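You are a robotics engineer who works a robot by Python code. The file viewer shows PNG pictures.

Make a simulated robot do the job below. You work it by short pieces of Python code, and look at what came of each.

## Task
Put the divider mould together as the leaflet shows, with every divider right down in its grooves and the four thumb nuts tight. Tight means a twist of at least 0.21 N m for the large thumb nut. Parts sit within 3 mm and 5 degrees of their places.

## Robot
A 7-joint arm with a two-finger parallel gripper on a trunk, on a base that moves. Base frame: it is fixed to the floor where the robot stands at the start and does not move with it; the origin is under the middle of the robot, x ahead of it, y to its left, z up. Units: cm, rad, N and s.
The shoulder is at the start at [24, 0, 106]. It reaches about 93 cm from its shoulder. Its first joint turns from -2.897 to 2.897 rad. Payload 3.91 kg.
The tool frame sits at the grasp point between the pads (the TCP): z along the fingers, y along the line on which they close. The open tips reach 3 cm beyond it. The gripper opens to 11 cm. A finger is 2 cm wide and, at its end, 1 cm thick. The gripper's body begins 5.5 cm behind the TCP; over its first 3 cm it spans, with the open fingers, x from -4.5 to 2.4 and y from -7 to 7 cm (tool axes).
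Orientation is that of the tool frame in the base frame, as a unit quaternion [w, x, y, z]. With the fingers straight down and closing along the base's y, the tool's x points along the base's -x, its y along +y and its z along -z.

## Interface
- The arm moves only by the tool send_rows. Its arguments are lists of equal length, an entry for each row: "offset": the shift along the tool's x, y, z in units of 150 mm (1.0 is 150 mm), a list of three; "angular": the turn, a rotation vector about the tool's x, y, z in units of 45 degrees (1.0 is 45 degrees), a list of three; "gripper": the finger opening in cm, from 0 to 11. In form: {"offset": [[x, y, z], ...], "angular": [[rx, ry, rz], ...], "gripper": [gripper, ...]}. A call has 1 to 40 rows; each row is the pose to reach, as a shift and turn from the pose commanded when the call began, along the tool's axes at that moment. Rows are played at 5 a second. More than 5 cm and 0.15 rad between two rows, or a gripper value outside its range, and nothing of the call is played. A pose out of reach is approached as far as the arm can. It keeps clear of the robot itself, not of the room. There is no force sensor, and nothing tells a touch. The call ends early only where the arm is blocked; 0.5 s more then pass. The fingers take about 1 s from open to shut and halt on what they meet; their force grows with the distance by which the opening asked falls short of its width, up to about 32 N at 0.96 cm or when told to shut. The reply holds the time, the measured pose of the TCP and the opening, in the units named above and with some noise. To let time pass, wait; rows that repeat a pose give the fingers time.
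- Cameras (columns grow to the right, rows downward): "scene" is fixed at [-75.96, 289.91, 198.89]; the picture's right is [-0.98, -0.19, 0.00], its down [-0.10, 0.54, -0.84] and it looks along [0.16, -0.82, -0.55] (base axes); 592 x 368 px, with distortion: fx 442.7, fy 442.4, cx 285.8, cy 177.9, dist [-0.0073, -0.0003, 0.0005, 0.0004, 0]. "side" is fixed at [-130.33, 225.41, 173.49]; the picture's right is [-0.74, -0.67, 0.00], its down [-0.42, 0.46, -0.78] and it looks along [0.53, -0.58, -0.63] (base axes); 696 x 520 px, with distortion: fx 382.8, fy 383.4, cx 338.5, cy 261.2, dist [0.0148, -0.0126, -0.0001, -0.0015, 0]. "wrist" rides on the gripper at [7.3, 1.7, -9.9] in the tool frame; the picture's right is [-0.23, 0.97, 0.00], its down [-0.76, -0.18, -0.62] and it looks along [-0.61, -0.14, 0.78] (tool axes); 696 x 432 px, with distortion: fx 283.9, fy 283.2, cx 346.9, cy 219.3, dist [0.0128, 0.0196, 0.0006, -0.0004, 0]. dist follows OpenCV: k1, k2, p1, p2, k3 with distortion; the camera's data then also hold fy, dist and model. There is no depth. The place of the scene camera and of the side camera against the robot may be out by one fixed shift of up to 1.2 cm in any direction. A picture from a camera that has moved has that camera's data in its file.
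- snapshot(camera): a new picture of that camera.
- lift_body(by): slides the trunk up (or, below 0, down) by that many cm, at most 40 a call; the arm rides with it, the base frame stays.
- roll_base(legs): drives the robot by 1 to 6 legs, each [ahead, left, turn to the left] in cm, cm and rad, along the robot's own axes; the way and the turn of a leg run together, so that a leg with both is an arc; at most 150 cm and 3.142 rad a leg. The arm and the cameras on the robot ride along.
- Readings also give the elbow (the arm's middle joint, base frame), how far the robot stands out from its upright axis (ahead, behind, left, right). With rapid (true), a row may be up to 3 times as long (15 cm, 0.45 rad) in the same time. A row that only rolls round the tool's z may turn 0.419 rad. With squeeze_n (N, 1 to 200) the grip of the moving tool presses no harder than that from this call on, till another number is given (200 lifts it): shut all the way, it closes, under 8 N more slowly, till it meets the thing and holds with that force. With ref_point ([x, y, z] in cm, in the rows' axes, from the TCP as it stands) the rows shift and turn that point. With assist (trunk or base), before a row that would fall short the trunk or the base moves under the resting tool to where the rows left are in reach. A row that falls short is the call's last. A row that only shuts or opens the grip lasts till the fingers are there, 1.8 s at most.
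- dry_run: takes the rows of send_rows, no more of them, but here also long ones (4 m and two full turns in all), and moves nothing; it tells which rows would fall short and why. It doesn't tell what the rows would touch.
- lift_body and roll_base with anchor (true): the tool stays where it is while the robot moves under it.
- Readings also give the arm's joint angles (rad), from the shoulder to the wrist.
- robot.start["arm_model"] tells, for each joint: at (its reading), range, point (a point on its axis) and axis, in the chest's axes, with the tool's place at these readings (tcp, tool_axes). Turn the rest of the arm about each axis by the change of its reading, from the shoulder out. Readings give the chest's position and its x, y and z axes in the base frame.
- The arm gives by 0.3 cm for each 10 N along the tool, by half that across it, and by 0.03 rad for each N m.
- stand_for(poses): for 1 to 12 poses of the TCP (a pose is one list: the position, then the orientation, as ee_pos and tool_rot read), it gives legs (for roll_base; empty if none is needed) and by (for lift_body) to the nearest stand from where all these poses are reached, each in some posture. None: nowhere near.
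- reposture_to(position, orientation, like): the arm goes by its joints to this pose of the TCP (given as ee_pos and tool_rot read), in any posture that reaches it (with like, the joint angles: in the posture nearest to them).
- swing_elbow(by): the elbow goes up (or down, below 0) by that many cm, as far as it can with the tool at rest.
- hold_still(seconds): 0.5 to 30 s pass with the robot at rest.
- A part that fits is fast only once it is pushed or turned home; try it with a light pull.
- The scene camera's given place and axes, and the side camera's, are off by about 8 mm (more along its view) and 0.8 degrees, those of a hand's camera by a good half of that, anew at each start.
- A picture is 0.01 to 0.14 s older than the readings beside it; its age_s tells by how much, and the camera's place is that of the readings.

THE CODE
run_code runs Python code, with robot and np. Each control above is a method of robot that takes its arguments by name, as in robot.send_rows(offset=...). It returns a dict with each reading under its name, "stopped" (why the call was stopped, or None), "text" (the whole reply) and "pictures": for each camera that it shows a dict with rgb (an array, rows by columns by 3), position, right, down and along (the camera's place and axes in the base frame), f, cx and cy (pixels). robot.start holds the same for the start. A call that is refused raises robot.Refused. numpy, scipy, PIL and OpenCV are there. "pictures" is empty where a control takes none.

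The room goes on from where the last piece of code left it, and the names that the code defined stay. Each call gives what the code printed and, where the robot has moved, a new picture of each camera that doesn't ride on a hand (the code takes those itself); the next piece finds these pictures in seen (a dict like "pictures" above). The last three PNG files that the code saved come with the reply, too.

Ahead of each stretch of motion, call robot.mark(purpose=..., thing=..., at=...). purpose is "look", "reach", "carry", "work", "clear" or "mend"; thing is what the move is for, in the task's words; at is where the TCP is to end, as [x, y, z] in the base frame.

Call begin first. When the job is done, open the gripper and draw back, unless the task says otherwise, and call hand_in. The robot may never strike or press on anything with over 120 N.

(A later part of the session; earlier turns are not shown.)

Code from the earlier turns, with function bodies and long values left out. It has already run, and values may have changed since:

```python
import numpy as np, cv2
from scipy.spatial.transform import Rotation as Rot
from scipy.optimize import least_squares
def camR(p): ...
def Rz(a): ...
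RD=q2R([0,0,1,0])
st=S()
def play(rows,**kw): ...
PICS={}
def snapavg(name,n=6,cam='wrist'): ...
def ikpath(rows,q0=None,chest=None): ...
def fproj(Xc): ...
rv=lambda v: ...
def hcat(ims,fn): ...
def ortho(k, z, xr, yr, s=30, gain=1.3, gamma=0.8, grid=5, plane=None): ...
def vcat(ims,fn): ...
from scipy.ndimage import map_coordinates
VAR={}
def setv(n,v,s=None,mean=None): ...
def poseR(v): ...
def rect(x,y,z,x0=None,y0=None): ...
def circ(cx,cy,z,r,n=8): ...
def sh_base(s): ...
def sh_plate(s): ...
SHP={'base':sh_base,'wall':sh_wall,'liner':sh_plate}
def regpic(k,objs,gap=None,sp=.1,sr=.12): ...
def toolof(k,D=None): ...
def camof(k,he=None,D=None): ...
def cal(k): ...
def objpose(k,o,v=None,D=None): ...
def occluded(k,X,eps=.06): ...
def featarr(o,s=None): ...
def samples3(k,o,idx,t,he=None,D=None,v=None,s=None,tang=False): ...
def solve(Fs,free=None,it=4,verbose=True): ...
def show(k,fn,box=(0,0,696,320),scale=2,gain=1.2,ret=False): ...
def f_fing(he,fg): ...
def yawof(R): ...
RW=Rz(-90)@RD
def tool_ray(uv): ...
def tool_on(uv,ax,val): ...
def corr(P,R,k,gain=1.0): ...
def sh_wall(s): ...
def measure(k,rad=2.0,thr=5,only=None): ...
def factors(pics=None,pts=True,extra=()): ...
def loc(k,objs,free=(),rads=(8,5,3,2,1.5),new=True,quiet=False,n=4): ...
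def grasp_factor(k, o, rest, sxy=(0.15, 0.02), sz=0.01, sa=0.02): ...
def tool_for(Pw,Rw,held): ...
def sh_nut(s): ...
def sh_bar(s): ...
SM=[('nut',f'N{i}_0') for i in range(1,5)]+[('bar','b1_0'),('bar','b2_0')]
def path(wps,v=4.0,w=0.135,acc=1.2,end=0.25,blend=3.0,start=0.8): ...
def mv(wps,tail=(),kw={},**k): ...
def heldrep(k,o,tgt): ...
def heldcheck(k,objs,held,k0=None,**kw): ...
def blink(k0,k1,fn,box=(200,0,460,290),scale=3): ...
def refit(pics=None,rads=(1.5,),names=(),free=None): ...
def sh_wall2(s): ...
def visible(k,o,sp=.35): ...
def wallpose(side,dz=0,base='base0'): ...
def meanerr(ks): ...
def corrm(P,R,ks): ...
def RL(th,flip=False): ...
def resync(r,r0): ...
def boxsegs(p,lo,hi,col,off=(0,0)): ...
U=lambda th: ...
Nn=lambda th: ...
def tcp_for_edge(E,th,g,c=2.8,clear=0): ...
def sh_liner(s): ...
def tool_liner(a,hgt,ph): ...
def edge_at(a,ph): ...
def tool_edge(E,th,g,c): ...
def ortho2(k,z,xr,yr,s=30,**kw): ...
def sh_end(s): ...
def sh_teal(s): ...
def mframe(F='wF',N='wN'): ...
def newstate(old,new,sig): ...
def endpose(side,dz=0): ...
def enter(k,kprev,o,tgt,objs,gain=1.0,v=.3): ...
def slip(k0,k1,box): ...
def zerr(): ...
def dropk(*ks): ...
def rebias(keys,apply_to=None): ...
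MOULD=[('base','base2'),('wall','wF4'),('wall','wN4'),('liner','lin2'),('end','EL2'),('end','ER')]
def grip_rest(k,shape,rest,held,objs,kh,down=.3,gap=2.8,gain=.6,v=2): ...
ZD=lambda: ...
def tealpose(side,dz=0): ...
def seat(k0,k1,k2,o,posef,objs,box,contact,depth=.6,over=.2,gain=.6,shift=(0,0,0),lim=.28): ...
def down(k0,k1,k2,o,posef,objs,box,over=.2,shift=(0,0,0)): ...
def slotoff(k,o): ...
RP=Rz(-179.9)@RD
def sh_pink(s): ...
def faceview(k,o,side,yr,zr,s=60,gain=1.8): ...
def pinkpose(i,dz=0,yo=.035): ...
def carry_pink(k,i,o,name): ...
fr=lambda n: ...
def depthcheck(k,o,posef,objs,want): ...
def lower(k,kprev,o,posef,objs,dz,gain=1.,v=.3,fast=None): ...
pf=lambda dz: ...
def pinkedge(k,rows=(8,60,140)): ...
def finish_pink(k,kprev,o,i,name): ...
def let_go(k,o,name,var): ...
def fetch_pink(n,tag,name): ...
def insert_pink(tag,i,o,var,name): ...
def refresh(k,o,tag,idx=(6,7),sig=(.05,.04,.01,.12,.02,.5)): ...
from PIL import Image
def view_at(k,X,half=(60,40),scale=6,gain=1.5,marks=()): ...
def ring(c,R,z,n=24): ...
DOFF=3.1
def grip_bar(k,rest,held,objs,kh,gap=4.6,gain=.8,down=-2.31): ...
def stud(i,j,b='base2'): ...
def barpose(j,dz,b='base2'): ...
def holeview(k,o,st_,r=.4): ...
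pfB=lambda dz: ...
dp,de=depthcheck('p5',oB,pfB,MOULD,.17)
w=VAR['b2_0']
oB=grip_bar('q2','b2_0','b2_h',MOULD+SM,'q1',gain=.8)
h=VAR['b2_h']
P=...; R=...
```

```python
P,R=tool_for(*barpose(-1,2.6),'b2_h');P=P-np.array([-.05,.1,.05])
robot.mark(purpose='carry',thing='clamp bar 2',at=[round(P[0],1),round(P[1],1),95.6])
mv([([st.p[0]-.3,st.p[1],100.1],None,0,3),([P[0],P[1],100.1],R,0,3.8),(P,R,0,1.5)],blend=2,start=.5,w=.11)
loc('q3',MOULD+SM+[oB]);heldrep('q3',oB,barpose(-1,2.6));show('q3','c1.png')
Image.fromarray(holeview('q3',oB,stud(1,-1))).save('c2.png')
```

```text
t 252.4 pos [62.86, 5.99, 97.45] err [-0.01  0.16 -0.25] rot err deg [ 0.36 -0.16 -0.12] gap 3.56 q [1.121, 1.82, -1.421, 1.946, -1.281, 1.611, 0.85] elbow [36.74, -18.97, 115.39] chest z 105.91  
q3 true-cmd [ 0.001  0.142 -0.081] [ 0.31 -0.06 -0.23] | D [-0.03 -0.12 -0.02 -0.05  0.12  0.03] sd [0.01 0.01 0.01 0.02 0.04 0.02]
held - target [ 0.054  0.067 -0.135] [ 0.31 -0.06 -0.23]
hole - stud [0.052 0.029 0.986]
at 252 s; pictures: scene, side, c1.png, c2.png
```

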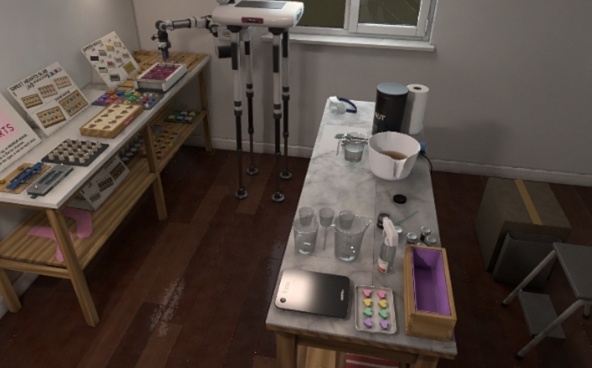

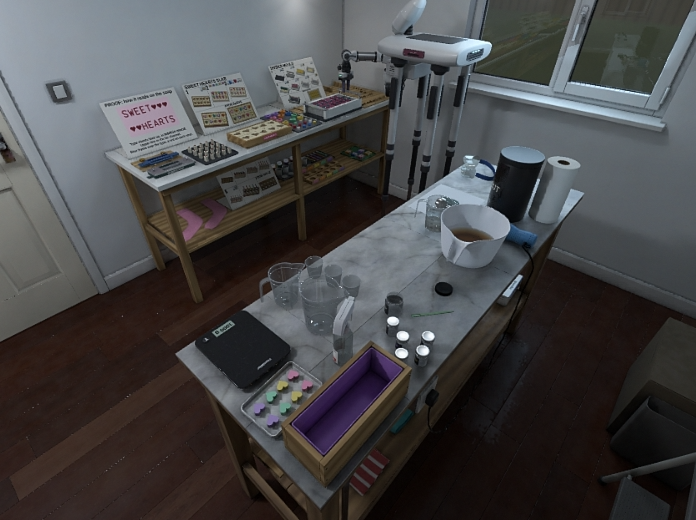

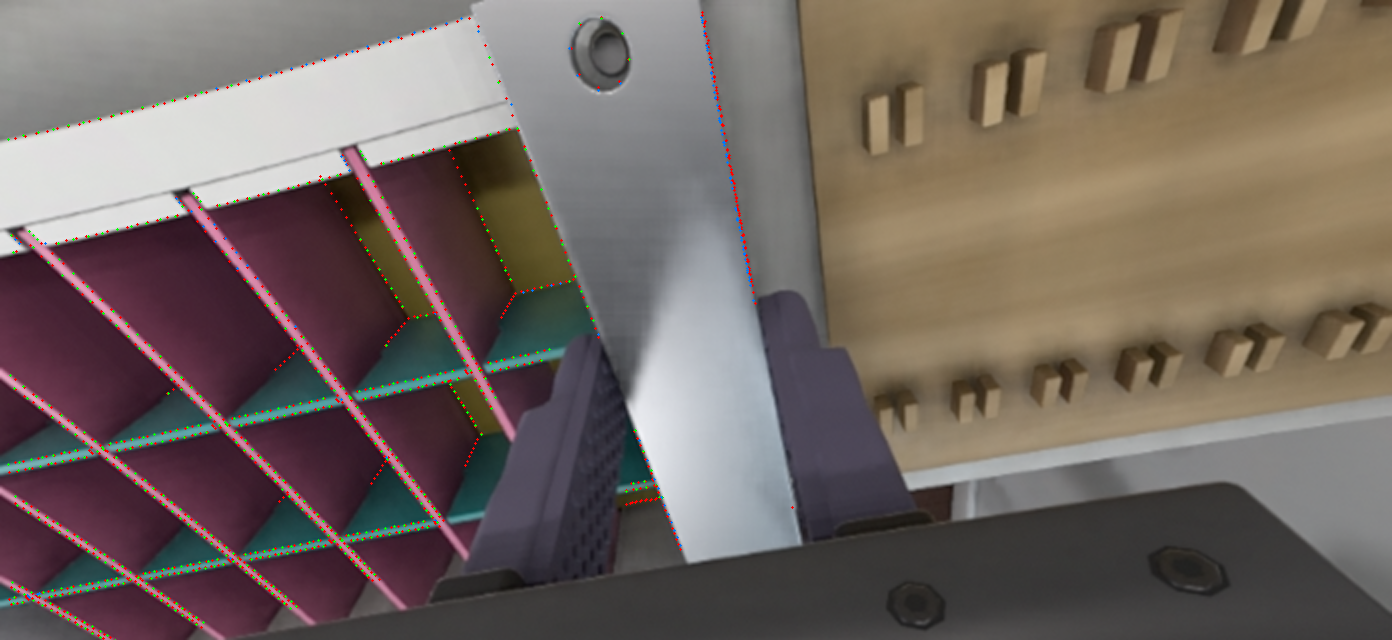

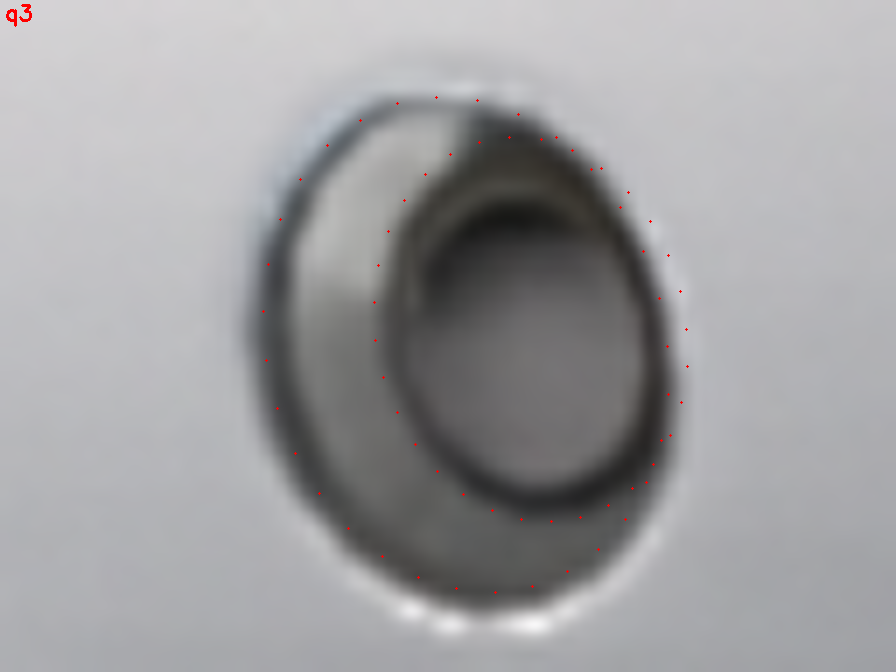

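```python
pfB=lambda dz:barpose(-1,dz)
P,R=tool_for(*pfB(1.3),'b2_h');P2,R2=corr(P,R,'q3',1.0);P2[:2]=.3*st.p[:2]+.7*P2[:2]
mv([([P2[0],P2[1],st.p[2]-.15],R2,0,.3),(P2,R2,0,.3)],start=.3,blend=.1,end=.2)
def depth2(k,o,pf,objs,want):
    loc(k,objs+[o],rads=(4,3,2,1.5),quiet=True);dp,de=heldrep(k,o,pf(want));print('   true-cmd',PICS[k]['err'][0].round(2),PICS[k]['err'][1].round(2),'D',VAR['D_'+k].round(2));return dp,de
dp,de=depth2('q4',oB,pfB,MOULD,1.3)
setv('b2_h2',VAR['b2_h'],[.05,.02,.03,.1,1,.3]);loc('q4',MOULD+[('bar','b2_h2','tool')],['b2_h2'],new=False,rads=(2,1.5))
Image.fromarray(holeview('q4',oB,stud(1,-1))).save('c2.png');show('q4','c1.png')
if dp[2]<.25 and abs(VAR['b2_h2'][4]-VAR['b2_h'][4])<1.2 and np.abs(dp[:2]).max()<.15:
    P,R=tool_for(*pfB(.36),'b2_h');P,R=corr(P,R,'q4',1.0);P[:2]=.4*st.p[:2]+.6*P[:2]
    mv([(P,R,0,.4)],start=.3,end=.2)
    dp,de=depth2('q5',oB,pfB,MOULD,.36);show('q5','c1.png')
```

```text
t 253.7 pos [62.74, 5.72, 96.5] err [-0.1  -0.08 -0.03] rot err deg [ 0.22 -0.22 -0.35] gap 3.56 q [1.121, 1.812, -1.44, 1.955, -1.299, 1.6, 0.852] elbow [36.71, -18.71, 114.97] chest z 105.92  
held - target [ 0.002 -0.107  0.228] [-0.07 -0.06 -0.09]
   true-cmd [-0.01  0.02  0.15] [ 0.24 -0.12 -0.32] D [ 0.05 -0.    0.15  0.06  0.11  0.06]
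q4 true-cmd [-0.019  0.027  0.131] [ 0.29 -0.03 -0.37] | D [0.05 0.   0.13 0.11 0.21 0.01] sd [0.01 0.01 0.01 0.03 0.04 0.02]
   b2_h2 [ 3.296  0.003 -2.108 90.136  0.976 -0.065] sd [0.006 0.01  0.027 0.071 0.348 0.293]
hole - stud [-0.008 -0.119  0.019]
t 254.8 pos [62.7, 6.01, 95.57] err [-0.14  0.15  0.19] rot err deg [ 0.2  -0.19 -0.49] gap 3.56 q [1.121, 1.801, -1.457, 1.962, -1.316, 1.588, 0.855] elbow [36.64, -18.84, 114.72] chest z 106.01  
held - target [ 0.026 -0.088  0.191] [-0.42  0.08  0.22]
   true-cmd [0.01 0.01 0.32] [-0.13  0.05 -0.15] D [ 0.04  0.12  0.09 -0.2   0.26  0.38]
at 255 s; pictures: scene, side, c2.png, c1.png
```

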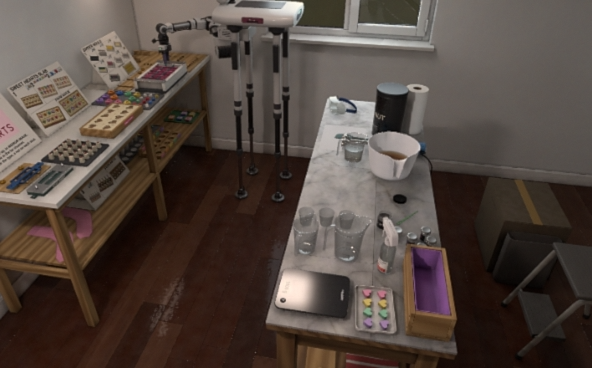

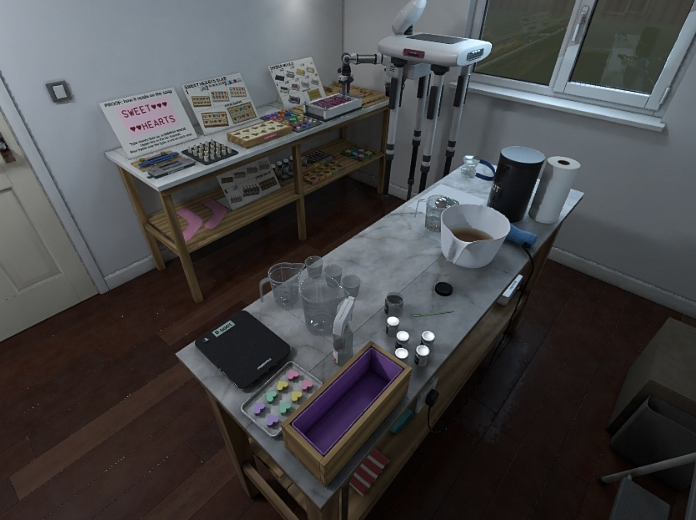

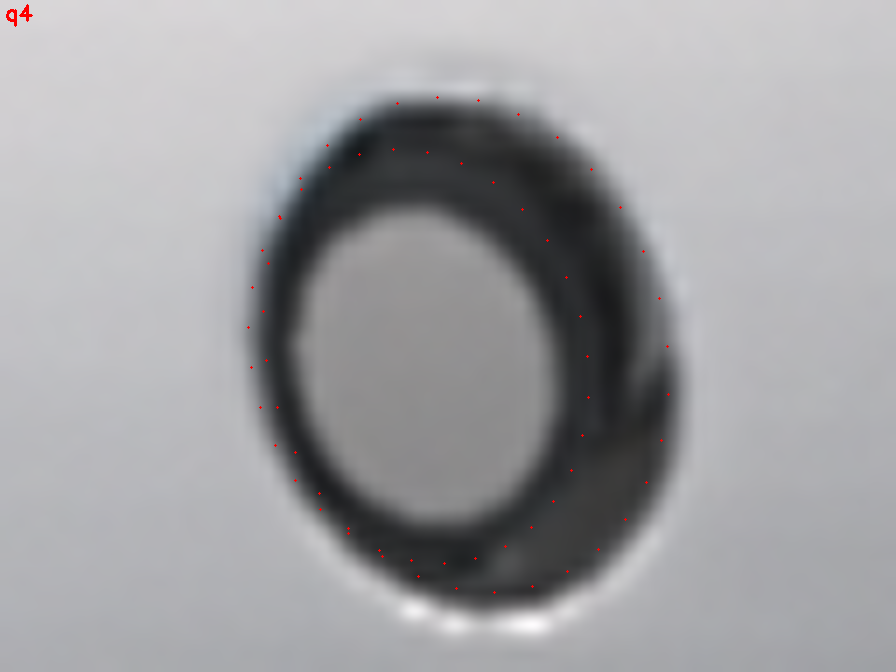

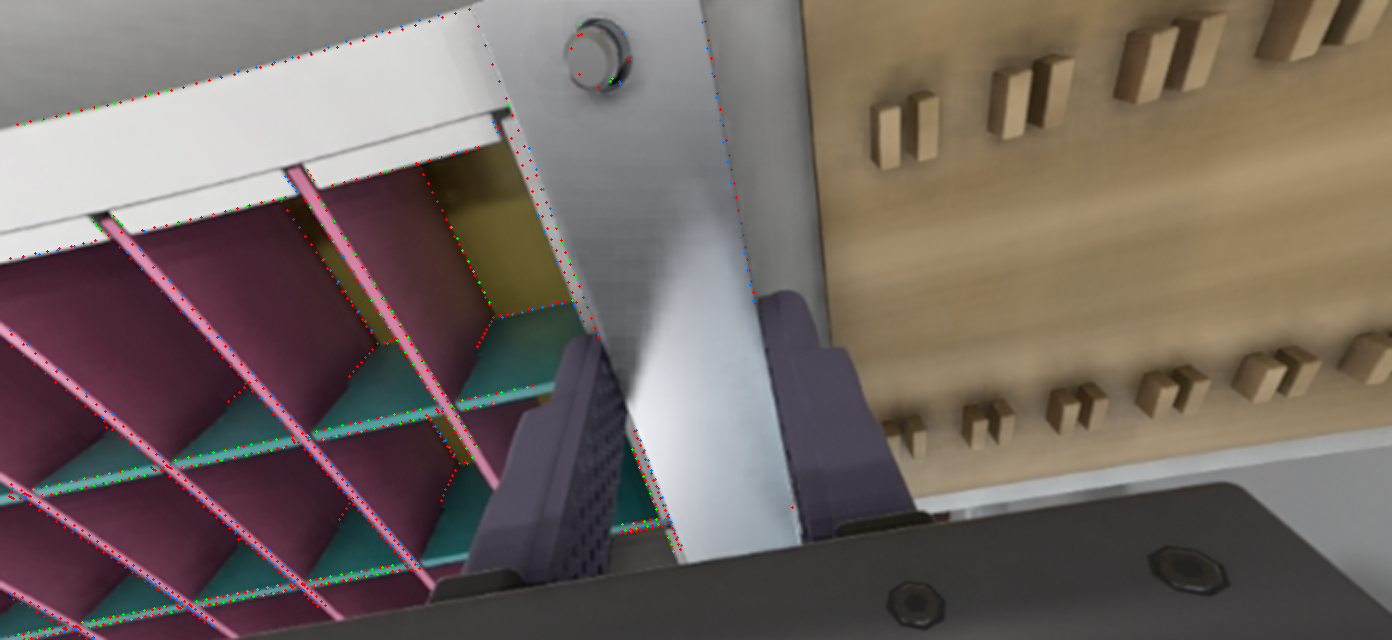

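```python
play([(st.p-[0,0,.12],st.R,0)])
robot.mark(purpose='clear',thing='clamp bar 2',at=[round(st.p[0],1),round(st.p[1],1),100])
play([(st.p,st.R,4.4)])
setv('B2',[*barpose(-1,0)[0],VAR['base2'][3]-90,0,0],[.1,.1,.3,.5,1,1]);loc('q6',MOULD+[('bar','B2')],['B2'],rads=(4,3,2,1.5));show('q6','c1.png')
print(robot.start['arm_model'])
```

```text
t 255.1 pos [62.7, 6.01, 95.57] err [-0.14  0.15  0.31] rot err deg [ 0.2  -0.19 -0.49] gap 3.56 q [1.121, 1.801, -1.457, 1.962, -1.316, 1.588, 0.855] elbow [36.64, -18.84, 114.72] chest z 106.0  
t 255.9 pos [62.68, 6.0, 95.45] err [-0.16  0.14  0.19] rot err deg [ 0.32 -0.42 -0.03] gap 4.42 q [1.122, 1.798, -1.457, 1.963, -1.318, 1.587, 0.846] elbow [36.73, -19.17, 114.54] chest z 106.0  
q6 true-cmd [-0.004 -0.031  0.359] [ 0.21 -0.06  0.01] | D [ 0.08 -0.15  0.04 -0.14  0.28  0.04] sd [0.   0.01 0.01 0.02 0.04 0.02]
   B2 [ 59.522   6.004  92.944 -89.417  -0.663   0.157] sd [0.008 0.013 0.058 0.097 0.492 0.948]
{'at': [-0.23353, 2.05513, -0.92363, 1.78041, -0.89431, 2.0094, -0.80617], 'range': [[-2.86234, 2.86234], [-1.15192, 2.16421], [-2.56563, 2.56563], [0.03491, 2.56563], [-2.86234, 2.86234], [-2.00713, 2.00713], [-3.00197, 3.00197]], 'point': [[10.0, 0.0, 10.0], [10.0, 0.0, 0.0], [19.3, 2.21, 5.03], [39.38, 9.88, 18.65], [34.79, 18.63, 25.54], [19.45, 34.62, 35.94], [19.44, 34.62, 28.94]], 'axis': [[0.0, 0.0, -1.0], [0.2314, -0.9728, 0.0], [0.8609, 0.2048, 0.4657], [-0.2219, -0.6725, 0.706], [-0.6269, 0.653, 0.425], [-0.7213, -0.6926, 0.0003], [-0.0004, -0.0001, -1.0]], 'slides': [False, False, False, False, False, False, False], 'tcp': [19.44, 34.62, 15.44], 'tool_axes': [[-1.0, -0.0004, 0.0004], [-0.0004, 1.0, -0.0001], [-0.0004, -0.0001, -1.0]]}
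at 256 s; pictures: scene, side, c1.png
```

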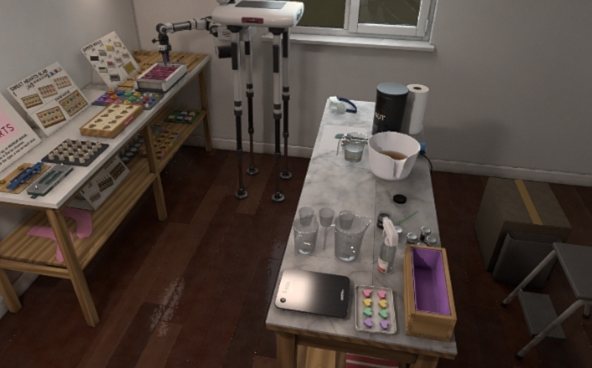

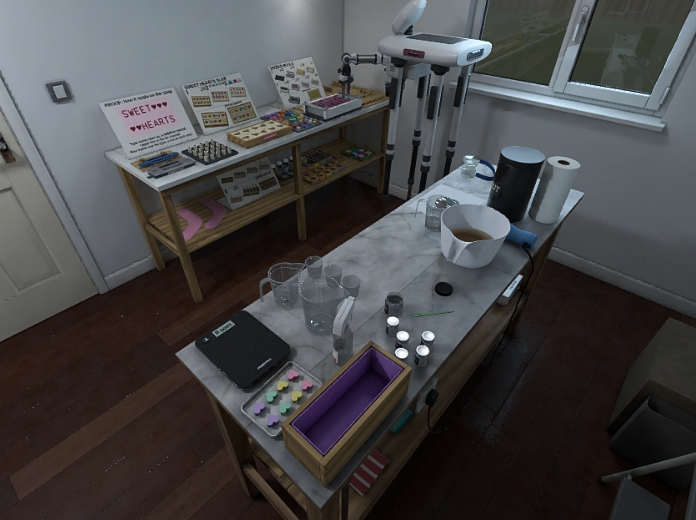

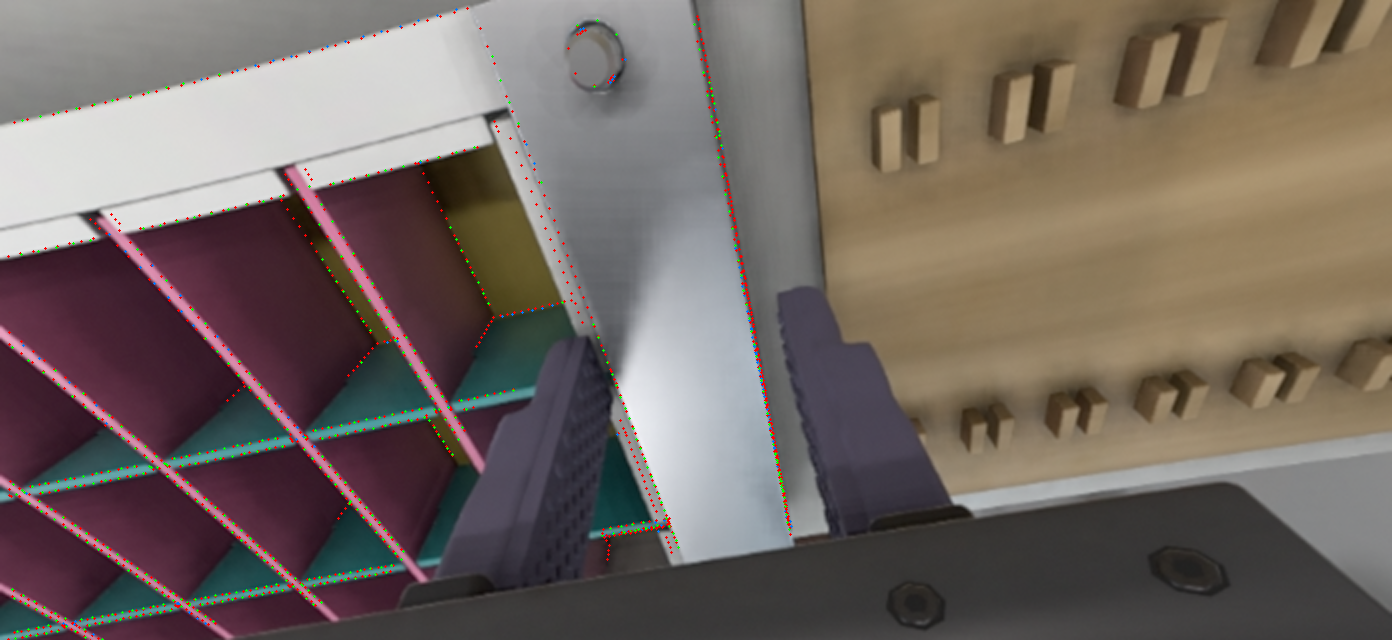

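```python
VAR['B2'][[2,4,5]]=[93.07,0,0];setv('B2',VAR['B2'],[.1,.1,.05,.5,.1,.1]);MOULD.append(('bar','B2'));dropk('q5')
ims=[]
for n,ks in (('N1_0',['c9','c8','b1','i7']),('N2_0',['c8','c7','b1','i5']),('N3_0',['c4','d1','b1','i1']),('N4_0',['c6','d1','b1','i1'])):
    c=VAR[n];row=[]
    for k in ks:
        row.append(np.array(ortho2(k,c[2],(c[0]-2,c[0]+2),(c[1]-2,c[1]+2),65)))
    ims.append(np.hstack([r[:258,:258] for r in row]))
Image.fromarray(np.vstack(ims)).save('c1.png')
```

```text
at 256 s; pictures: c1.png
```

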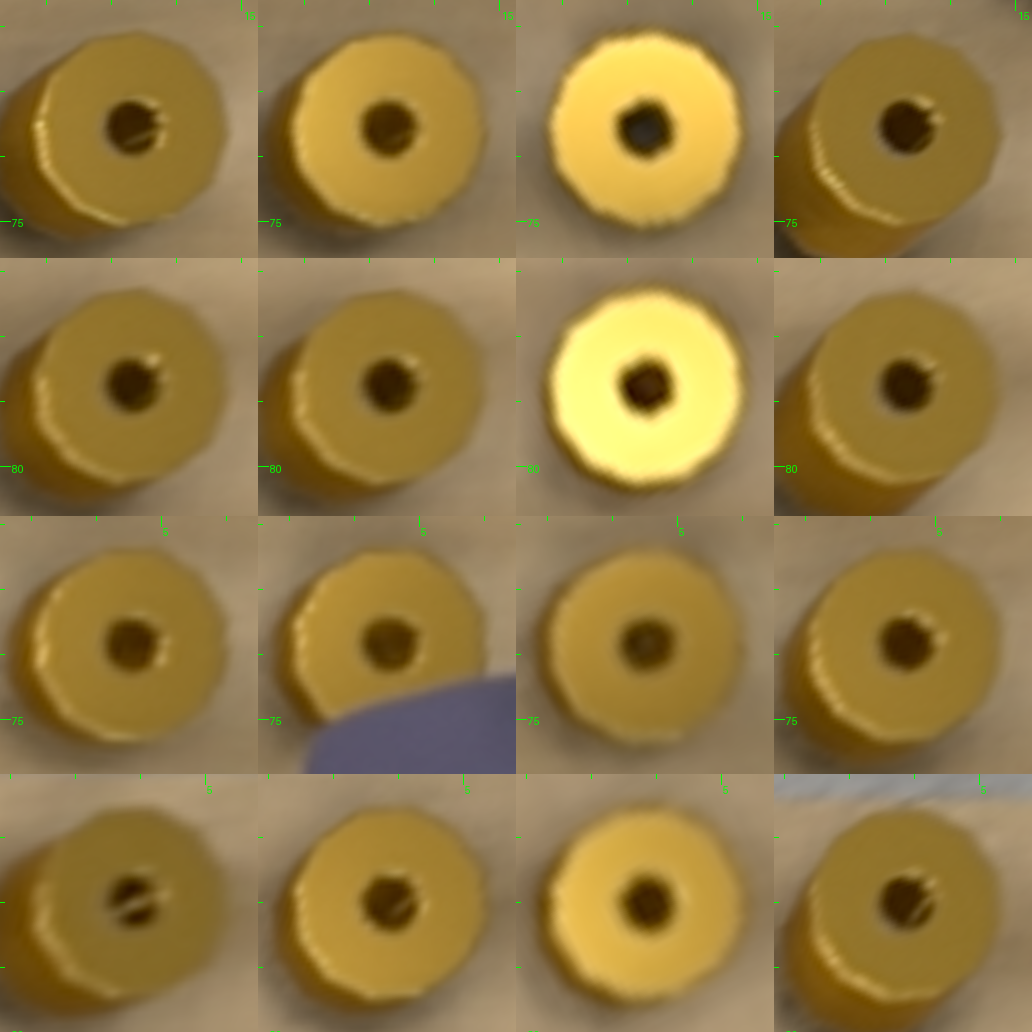

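```python
def sh_nut12(s):
    R,r,H=s;F=[]
    V=[np.array([R*np.cos(np.radians(30*i)),R*np.sin(np.radians(30*i)),0]) for i in range(13)]
    for i in range(12):
        m=(V[i]+V[i+1])/2;F+=[(V[i],m,0,3),(m,V[i+1],0,3)]
    F+=circ(0,0,0,r,8)
    return F,[((-a,-b,-H),(a,b,0)) for a,b in((1.36,.38),(1.02,1.02),(.38,1.36))]
SHP['n12']=sh_nut12;setv('S_n12',[1.47,.416,1.0],[.05,.03,.001])
def nutpolar(k,c,z,rr=(1.2,1.7),na=180):
    p=cal(k);an=np.arange(na)*2*np.pi/na;rs=np.arange(rr[0],rr[1],.01)
    X=np.stack([c[0]+rs[None]*np.cos(an)[:,None],c[1]+rs[None]*np.sin(an)[:,None],np.full((na,len(rs)),z)],-1).reshape(-1,3)
    uv=fproj((X-p['position'])@camR(p));img=p.get('rgbf',p['rgb']).astype(np.float32)
    a=np.stack([map_coordinates(img[...,ch],[uv[:,1],uv[:,0]],order=3,mode='nearest',prefilter=False) for ch in range(3)],-1).reshape(na,len(rs),3)
    occ=occluded(k,X[(np.arange(na)*len(rs)+len(rs)//2)]+[0,0,.01])
    return an,rs,a,occ,p
def nutfit(k,c,z,verbose=False):
    an,rs,a,occ,p=nutpolar(k,c,z)
    yel=(a[...,0]-a[...,2])/(a.sum(-1)+10);g=-(yel[:,6:]-yel[:,:-6]);j=g.argmax(1);re=rs[3:-3][j];s=g.max(1)
    d=p['position'][:2]-np.array(c[:2]);far=(np.cos(an)*d[0]+np.sin(an)*d[1])<.15*np.linalg.norm(d)
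    m=far&~occ&(s>.3*np.median(s[far]))
    if m.sum()<25:return None
    def f(x):
        ph=(an[m]-np.radians(x[3]))%(np.pi/6)-np.pi/12
        return re[m]-(x[2]*np.cos(np.pi/12)/np.cos(ph)+x[0]*np.cos(an[m])+x[1]*np.sin(an[m]))
    best=min((least_squares(f,[0,0,1.48,y0],loss='soft_l1',f_scale=.015) for y0 in(-10,0,10)),key=lambda r:r.cost)
    x=best.x;return np.array([c[0]+x[0],c[1]+x[1],x[2],(x[3]+15)%30-15,np.std(best.fun),m.sum()])
for n in('N1_0','N2_0','N3_0','N4_0'):
    out=[]
    for k in ['c4','c6','c7','c8','c9','d1','i1','i4','i5','i7','i8','h5']:
        try:r=nutfit(k,VAR[n],VAR[n][2])
        except Exception as e:r=None
        if r is not None and r[4]<.025:out.append(r);print(n,k,r.round(3))
    out=np.array(out);ya=np.degrees(np.angle(np.exp(1j*np.radians(out[:,3]*12)).mean()))/12;print('  => yaw',ya)
    setv(n[:2]+'r',[*VAR[n][:3],ya,0,0],[.02,.02,.02,2,.001,.001])
```

```text
N1_0 c4 [76.466 16.692  1.551 -4.696  0.012 99.   ]
N1_0 c6 [76.439 16.707  1.543 -4.961  0.012 98.   ]
N1_0 c7 [76.429 16.714  1.556 -3.665  0.015 99.   ]
N1_0 c8 [76.439 16.716  1.543 -3.651  0.017 99.   ]
N1_0 c9 [76.433 16.741  1.5   -3.136  0.012 99.   ]
N1_0 d1 [76.454 16.723  1.576 -3.344  0.007 57.   ]
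N1_0 i1 [76.461 16.693  1.508 -3.471  0.008 50.   ]
N1_0 i4 [76.418 16.717  1.515 -4.094  0.013 99.   ]
N1_0 i5 [76.412 16.727  1.514 -4.53   0.014 98.   ]
N1_0 i7 [76.39  16.743  1.491 -3.398  0.009 98.   ]
N1_0 i8 [76.394 16.741  1.489 -3.743  0.009 98.   ]
N1_0 h5 [76.385 16.746  1.512 -3.7    0.013 99.   ]
  => yaw -3.8647848116377914
N2_0 c4 [81.258 12.678  1.538 -6.975  0.017 98.   ]
N2_0 c6 [81.232 12.719  1.497 -7.374  0.013 98.   ]
N2_0 c7 [81.237 12.716  1.483 -7.323  0.01  99.   ]
N2_0 c8 [81.244 12.723  1.487 -6.975  0.012 99.   ]
N2_0 d1 [81.267 12.666  1.528 -6.95   0.011 99.   ]
N2_0 i1 [81.193 12.715  1.504 -7.335  0.009 99.   ]
N2_0 i4 [81.218 12.727  1.481 -6.98   0.01  99.   ]
N2_0 i5 [81.2   12.741  1.483 -7.071  0.011 98.   ]
N2_0 h5 [81.186 12.738  1.478 -7.425  0.013 52.   ]
  => yaw -7.156440318783445
N3_0 c4 [76.164  5.49   1.498 11.68   0.024 98.   ]
N3_0 d1 [76.267  5.469  1.441 11.485  0.016 45.   ]
N3_0 i1 [ 76.143   5.496   1.503 -13.361   0.013  99.   ]
  => yaw 13.191361216301283
N4_0 c4 [ 81.999   6.121   1.498 -11.058   0.012  98.   ]
N4_0 c6 [ 81.996   6.138   1.451 -12.647   0.016  98.   ]
N4_0 c7 [ 81.993   6.166   1.469 -12.889   0.011  59.   ]
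N4_0 d1 [ 81.995   6.109   1.518 -11.31    0.016  98.   ]
N4_0 i1 [ 81.949   6.171   1.493 -11.528   0.015  98.   ]
N4_0 h5 [ 81.961   6.179   1.465 -12.481   0.017  98.   ]
  => yaw -11.985563256368687
at 256 s; pictures: none, as the robot has not moved
```

```python
VAR['S_n12'][0]=1.48
for nm,(i,j) in dict(FR=(1,-1),NR=(-1,-1),FL=(1,1),NL=(-1,1)).items():
    s=stud(i,j);rows=path([([s[0],s[1],99],RP,4),([s[0],s[1],97.5],RP,4)])
    q=ikpath(rows)[-1];print(nm,s.round(2),q[0].round(2),q[1].round(1),'yaw range',round(-180+np.degrees(q[0][6]+2.95)),round(-180-np.degrees(2.95-q[0][6])))
for n in('N1r','N2r','N3r','N4r'):
    s=VAR[n];rows=path([([s[0],s[1],99],RW,4),([s[0],s[1],89.3],RD,4)]);q=ikpath(rows)[-1];print(n,q[0].round(2))
```

```text
FR [69.05  5.99 94.56] [ 0.98  1.82 -1.47  1.72 -1.31  1.63  0.75] [ 40.6 -16.2 115.1] yaw range 32 -306
NR [50.01  5.87 94.56] [ 1.39  1.82 -1.28  2.35 -1.19  1.59  1.  ] [ 27.9 -22.6 115.8] yaw range 46 -292
FL [68.83 40.81 94.56] [ 0.17  1.85 -1.59  1.38 -1.29  1.6   1.21] [ 53.    8.3 115.9] yaw range 58 -280
NL [49.8  40.7  94.56] [ 0.29  1.97 -1.5   1.99 -1.18  1.47  1.69] [ 51.    4.6 120.3] yaw range 86 -252
N1r [ 0.63  1.6  -1.51  1.45 -1.55  1.64 -2.31]
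N2r [ 0.58  1.61 -1.52  1.22 -1.55  1.63 -2.5 ]
N3r [ 0.83  1.59 -1.49  1.47 -1.56  1.65 -2.5 ]
N4r [ 0.66  1.61 -1.52  1.17 -1.55  1.63 -2.63]
at 256 s; pictures: none, as the robot has not moved
```

```python
SM=[('n12',n) for n in('N1r','N2r','N3r','N4r')]
w=VAR['N3r'];ya=w[3]+15-30;print(ya)
robot.mark(purpose='reach',thing='thumb nut 1',at=[round(w[0],1),round(w[1],1),89.3])
mv([([st.p[0],st.p[1],99.2],Rz(-168)@RD,4.4),([w[0],w[1],98.7],Rz(-65)@RD,4.4),([w[0],w[1],92.0],Rz(ya)@RD,4.4)],blend=2.0,w=.145)
loc('r1',MOULD+SM)
show('r1','c1.png')
```

```text
-1.8086387836987186
t 261.4 pos [76.02, 5.72, 92.01] err [-0.12  0.23  0.01] rot err deg [ 0.11 -0.    0.09] gap 4.42 q [0.82, 1.606, -1.445, 1.461, -1.548, 1.698, -2.466] elbow [45.31, -12.74, 107.87] chest z 106.05  
r1 true-cmd [-0.089  0.173  0.017] [-0.17 -0.07 -0.21] | D [-0.04  0.15  0.   -0.29 -0.07 -0.13] sd [0.   0.01 0.01 0.05 0.04 0.03]
at 261 s; pictures: scene, side, c1.png
```

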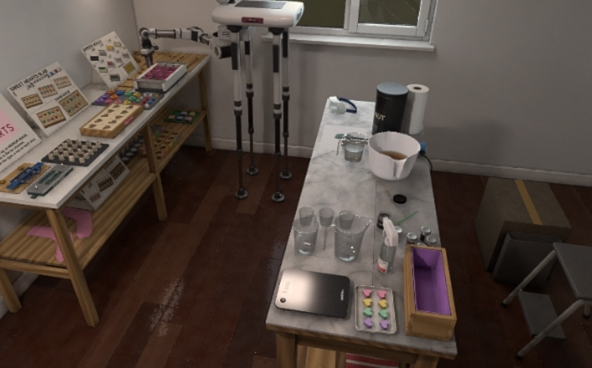

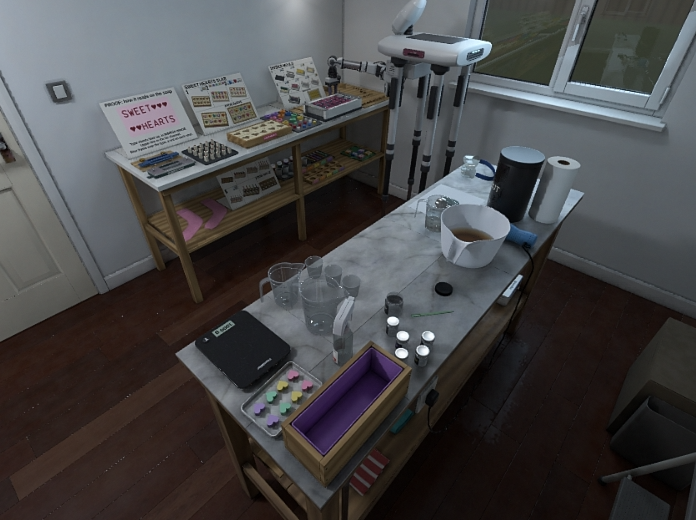

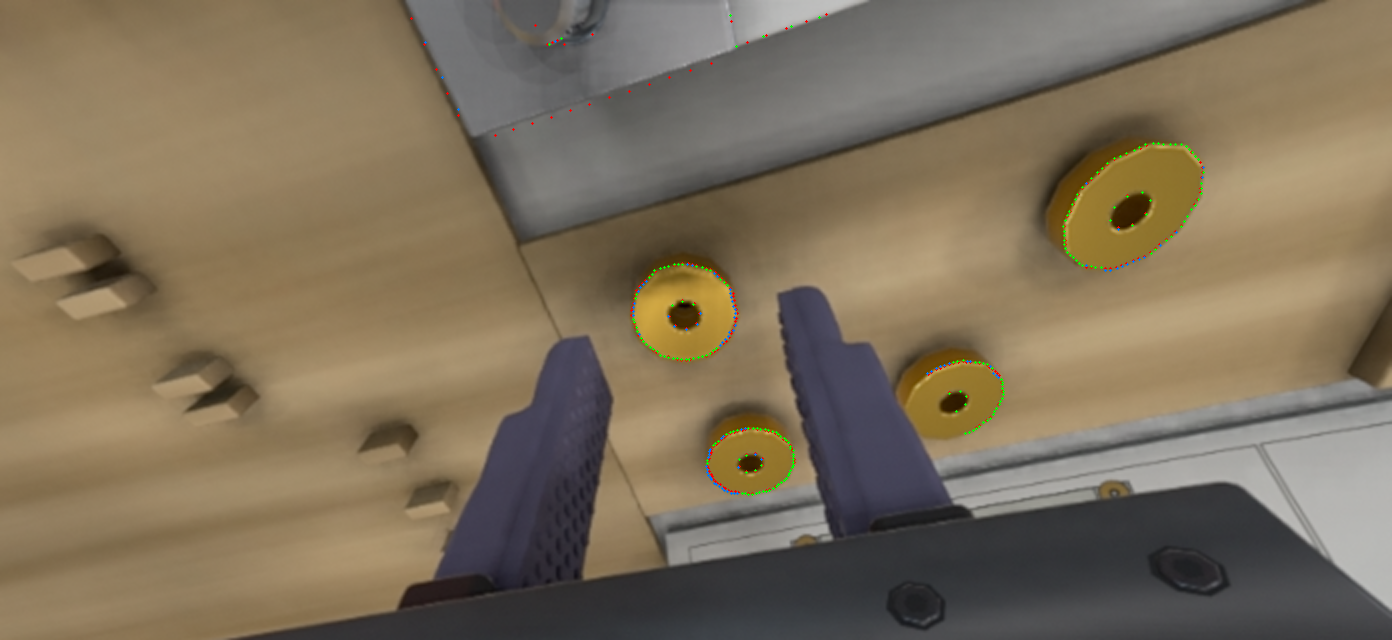

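```python
for n in('N1r','N2r','N3r','N4r'):print(n,nutfit('r1',VAR[n],VAR[n][2]),VAR[n].round(2))
def grip_nut(k,rest,held,objs,kh,gap=4.0,gain=.8,down=-2.3):
    w=VAR[rest];ty=yawof(st.R);ya=ty+(w[3]+15-ty+15)%30-15;Rg=Rz(ya)@RD
    dp,de=PICS[kh]['err'];P=np.array([w[0],w[1],w[2]-down])-gain*dp*[1,1,.5];R=rv(-.6*np.radians(de))@Rg
    mv([(P,R,gap)],v=1.5,tail=[0])
    setv(held,[0,-.01,down,15,0,0],[.3,.02,.3,1.5,.5,.3]);o=('n12',held,'tool')
    snapavg(k,4);regpic(k,objs+[o]);gf=grasp_factor(k,o,rest,sxy=(.2,.04),sz=.02,sa=.1)
    for r in(6,4,3,2,1.5):
        measure(k,r);SD=solve(factors([k],extra=[gf]),free=lambda n:n in('D_'+k,held),it=3,verbose=False)
    Pt,Rt=toolof(k);pc,Rc=PICS[k]['cmd'];PICS[k]['err']=(Pt-pc,np.degrees(Rot.from_matrix(Rt@Rc.T).as_rotvec()))
    print(k,'true-cmd',PICS[k]['err'][0].round(3),PICS[k]['err'][1].round(2),'held',VAR[held].round(3),'sd',SD[held].round(3))
    return o
SM.remove(('n12','N3r'))
oN=grip_nut('r2','N3r','n1_h',MOULD+SM,'r1')
show('r2','c1.png');show('r2','c2.png',(290,110,410,220),9)
```

```text
N1r [76.44493085 16.69965101  1.47089147 -5.50327168  0.01395012 99.        ] [76.41 16.72 86.96 -3.86  0.    0.  ]
N2r [81.22197778 12.74225762  1.42886366 -8.93477761  0.00802598 55.        ] [81.22 12.72 86.96 -7.16  0.    0.  ]
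N3r [ 76.16731844   5.45587635   1.519011   -14.76112211   0.00935164  99.        ] [76.14  5.49 86.96 13.19  0.    0.  ]
N4r [ 81.95586341   6.11944461   1.49661925 -11.56260783   0.01224222  99.        ] [ 81.99   6.16  86.96 -11.99   0.     0.  ]
t 262.7 pos [76.35, 5.46, 89.37] err [0.14 0.11 0.12] rot err deg [ 0.01 -0.05 -0.04] gap 2.85 q [0.824, 1.571, -1.478, 1.463, -1.58, 1.662, -2.471] elbow [45.34, -12.83, 106.37] chest z 106.05  
r2 true-cmd [ 0.059  0.117 -0.121] [-0.21 -0.24 -0.26] held [-0.128  0.008 -2.161 15.471  0.137 -0.089] sd [0.012 0.007 0.02  0.965 0.106 0.239]
at 263 s; pictures: scene, side, c1.png, c2.png
```

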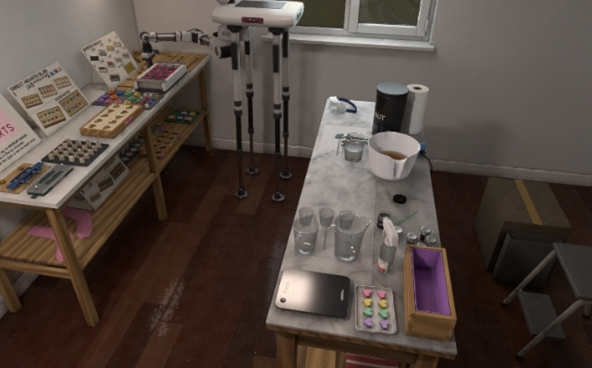

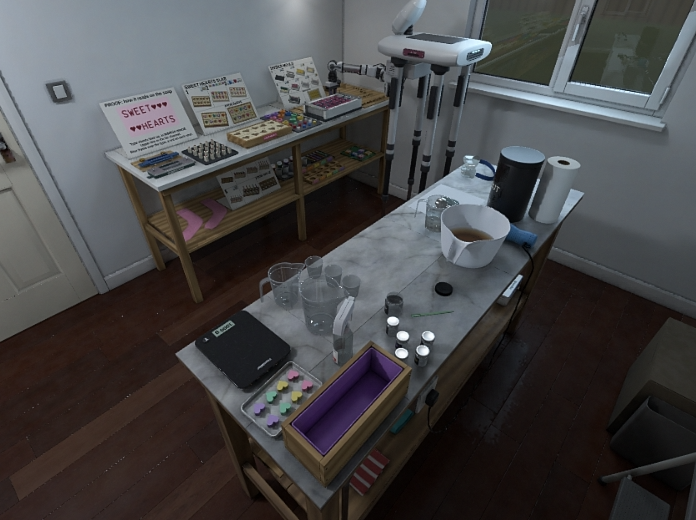

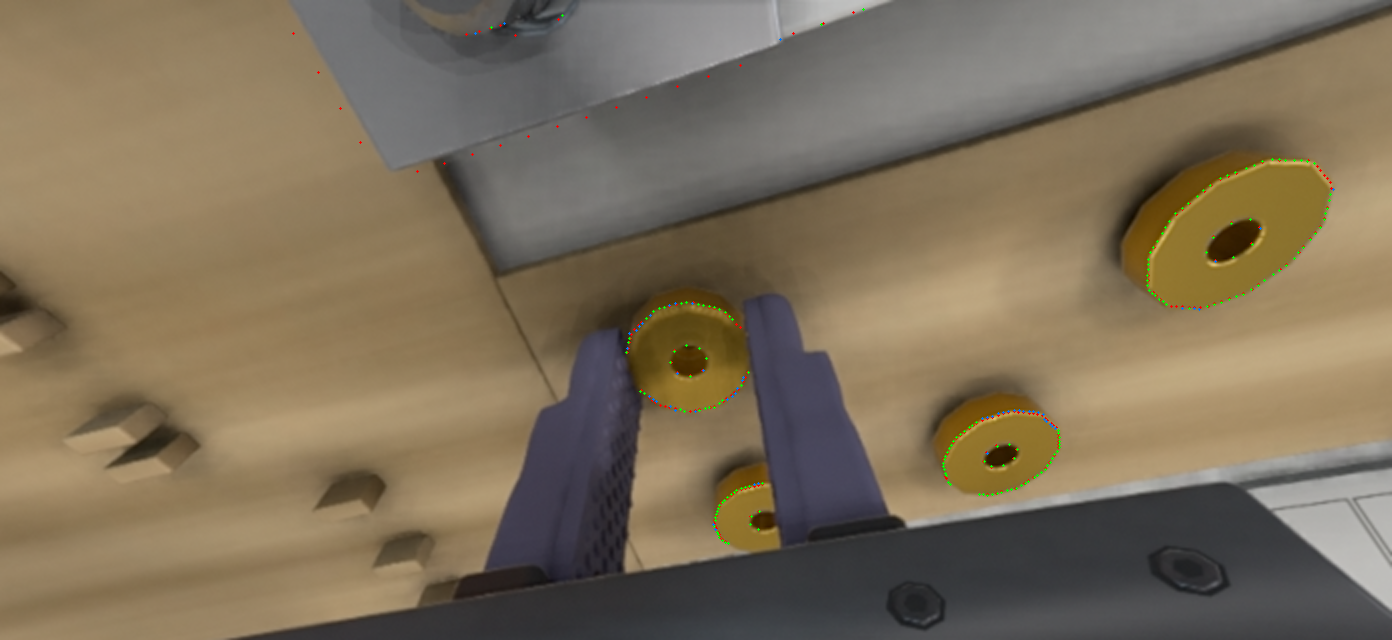

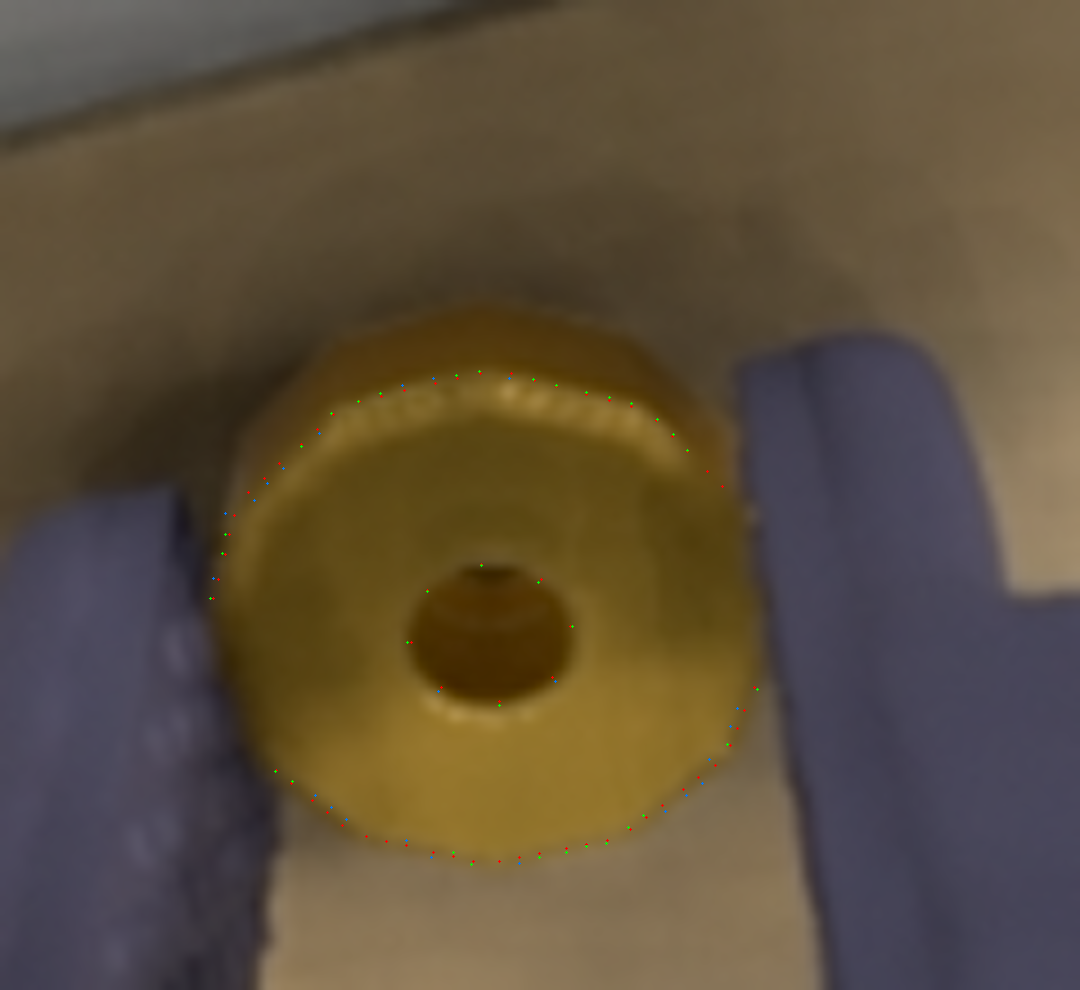

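```python
def nuttool(c,ztop,yaw,held):
    R=Rz(yaw)@RD;v=VAR[held];return np.array([c[0],c[1],ztop])-Rz(yaw)@v[:3],R
s=stud(1,-1)
P,R=nuttool(s+[0,.05,0],s[2]+1.0+.8,25,'n1_h');P=P-[0,.08,0]
robot.mark(purpose='carry',thing='thumb nut 1',at=[round(P[0],1),round(P[1],1),97.5])
mv([([st.p[0],st.p[1],99.3],Rz(10)@RD,0,3),([P[0],P[1],99.3],R,0,2.5),(P,R,0,.8)],blend=1.5,start=.5)
loc('r3',MOULD+SM+[oN],rads=(5,3,2,1.5));print(objpose('r3',oN)[0]-s)
show('r3','c1.png')
```

```text
t 265.1 pos [69.31, 6.2, 98.6] err [0.14 0.2  0.08] rot err deg [-0.16  0.2  -0.04] gap 2.85 q [0.955, 1.723, -1.368, 1.698, -1.391, 1.752, -2.801] elbow [41.9, -15.96, 111.92] chest z 105.78  
r3 true-cmd [0.12  0.105 0.073] [-0.31  0.22 -0.13] | D [ 0.11  0.03  0.11 -0.14  0.1   0.04] sd [0.01 0.01 0.01 0.03 0.03 0.02]
[0.11168899 0.06334768 1.87417594]
at 265 s; pictures: scene, side, c1.png
```

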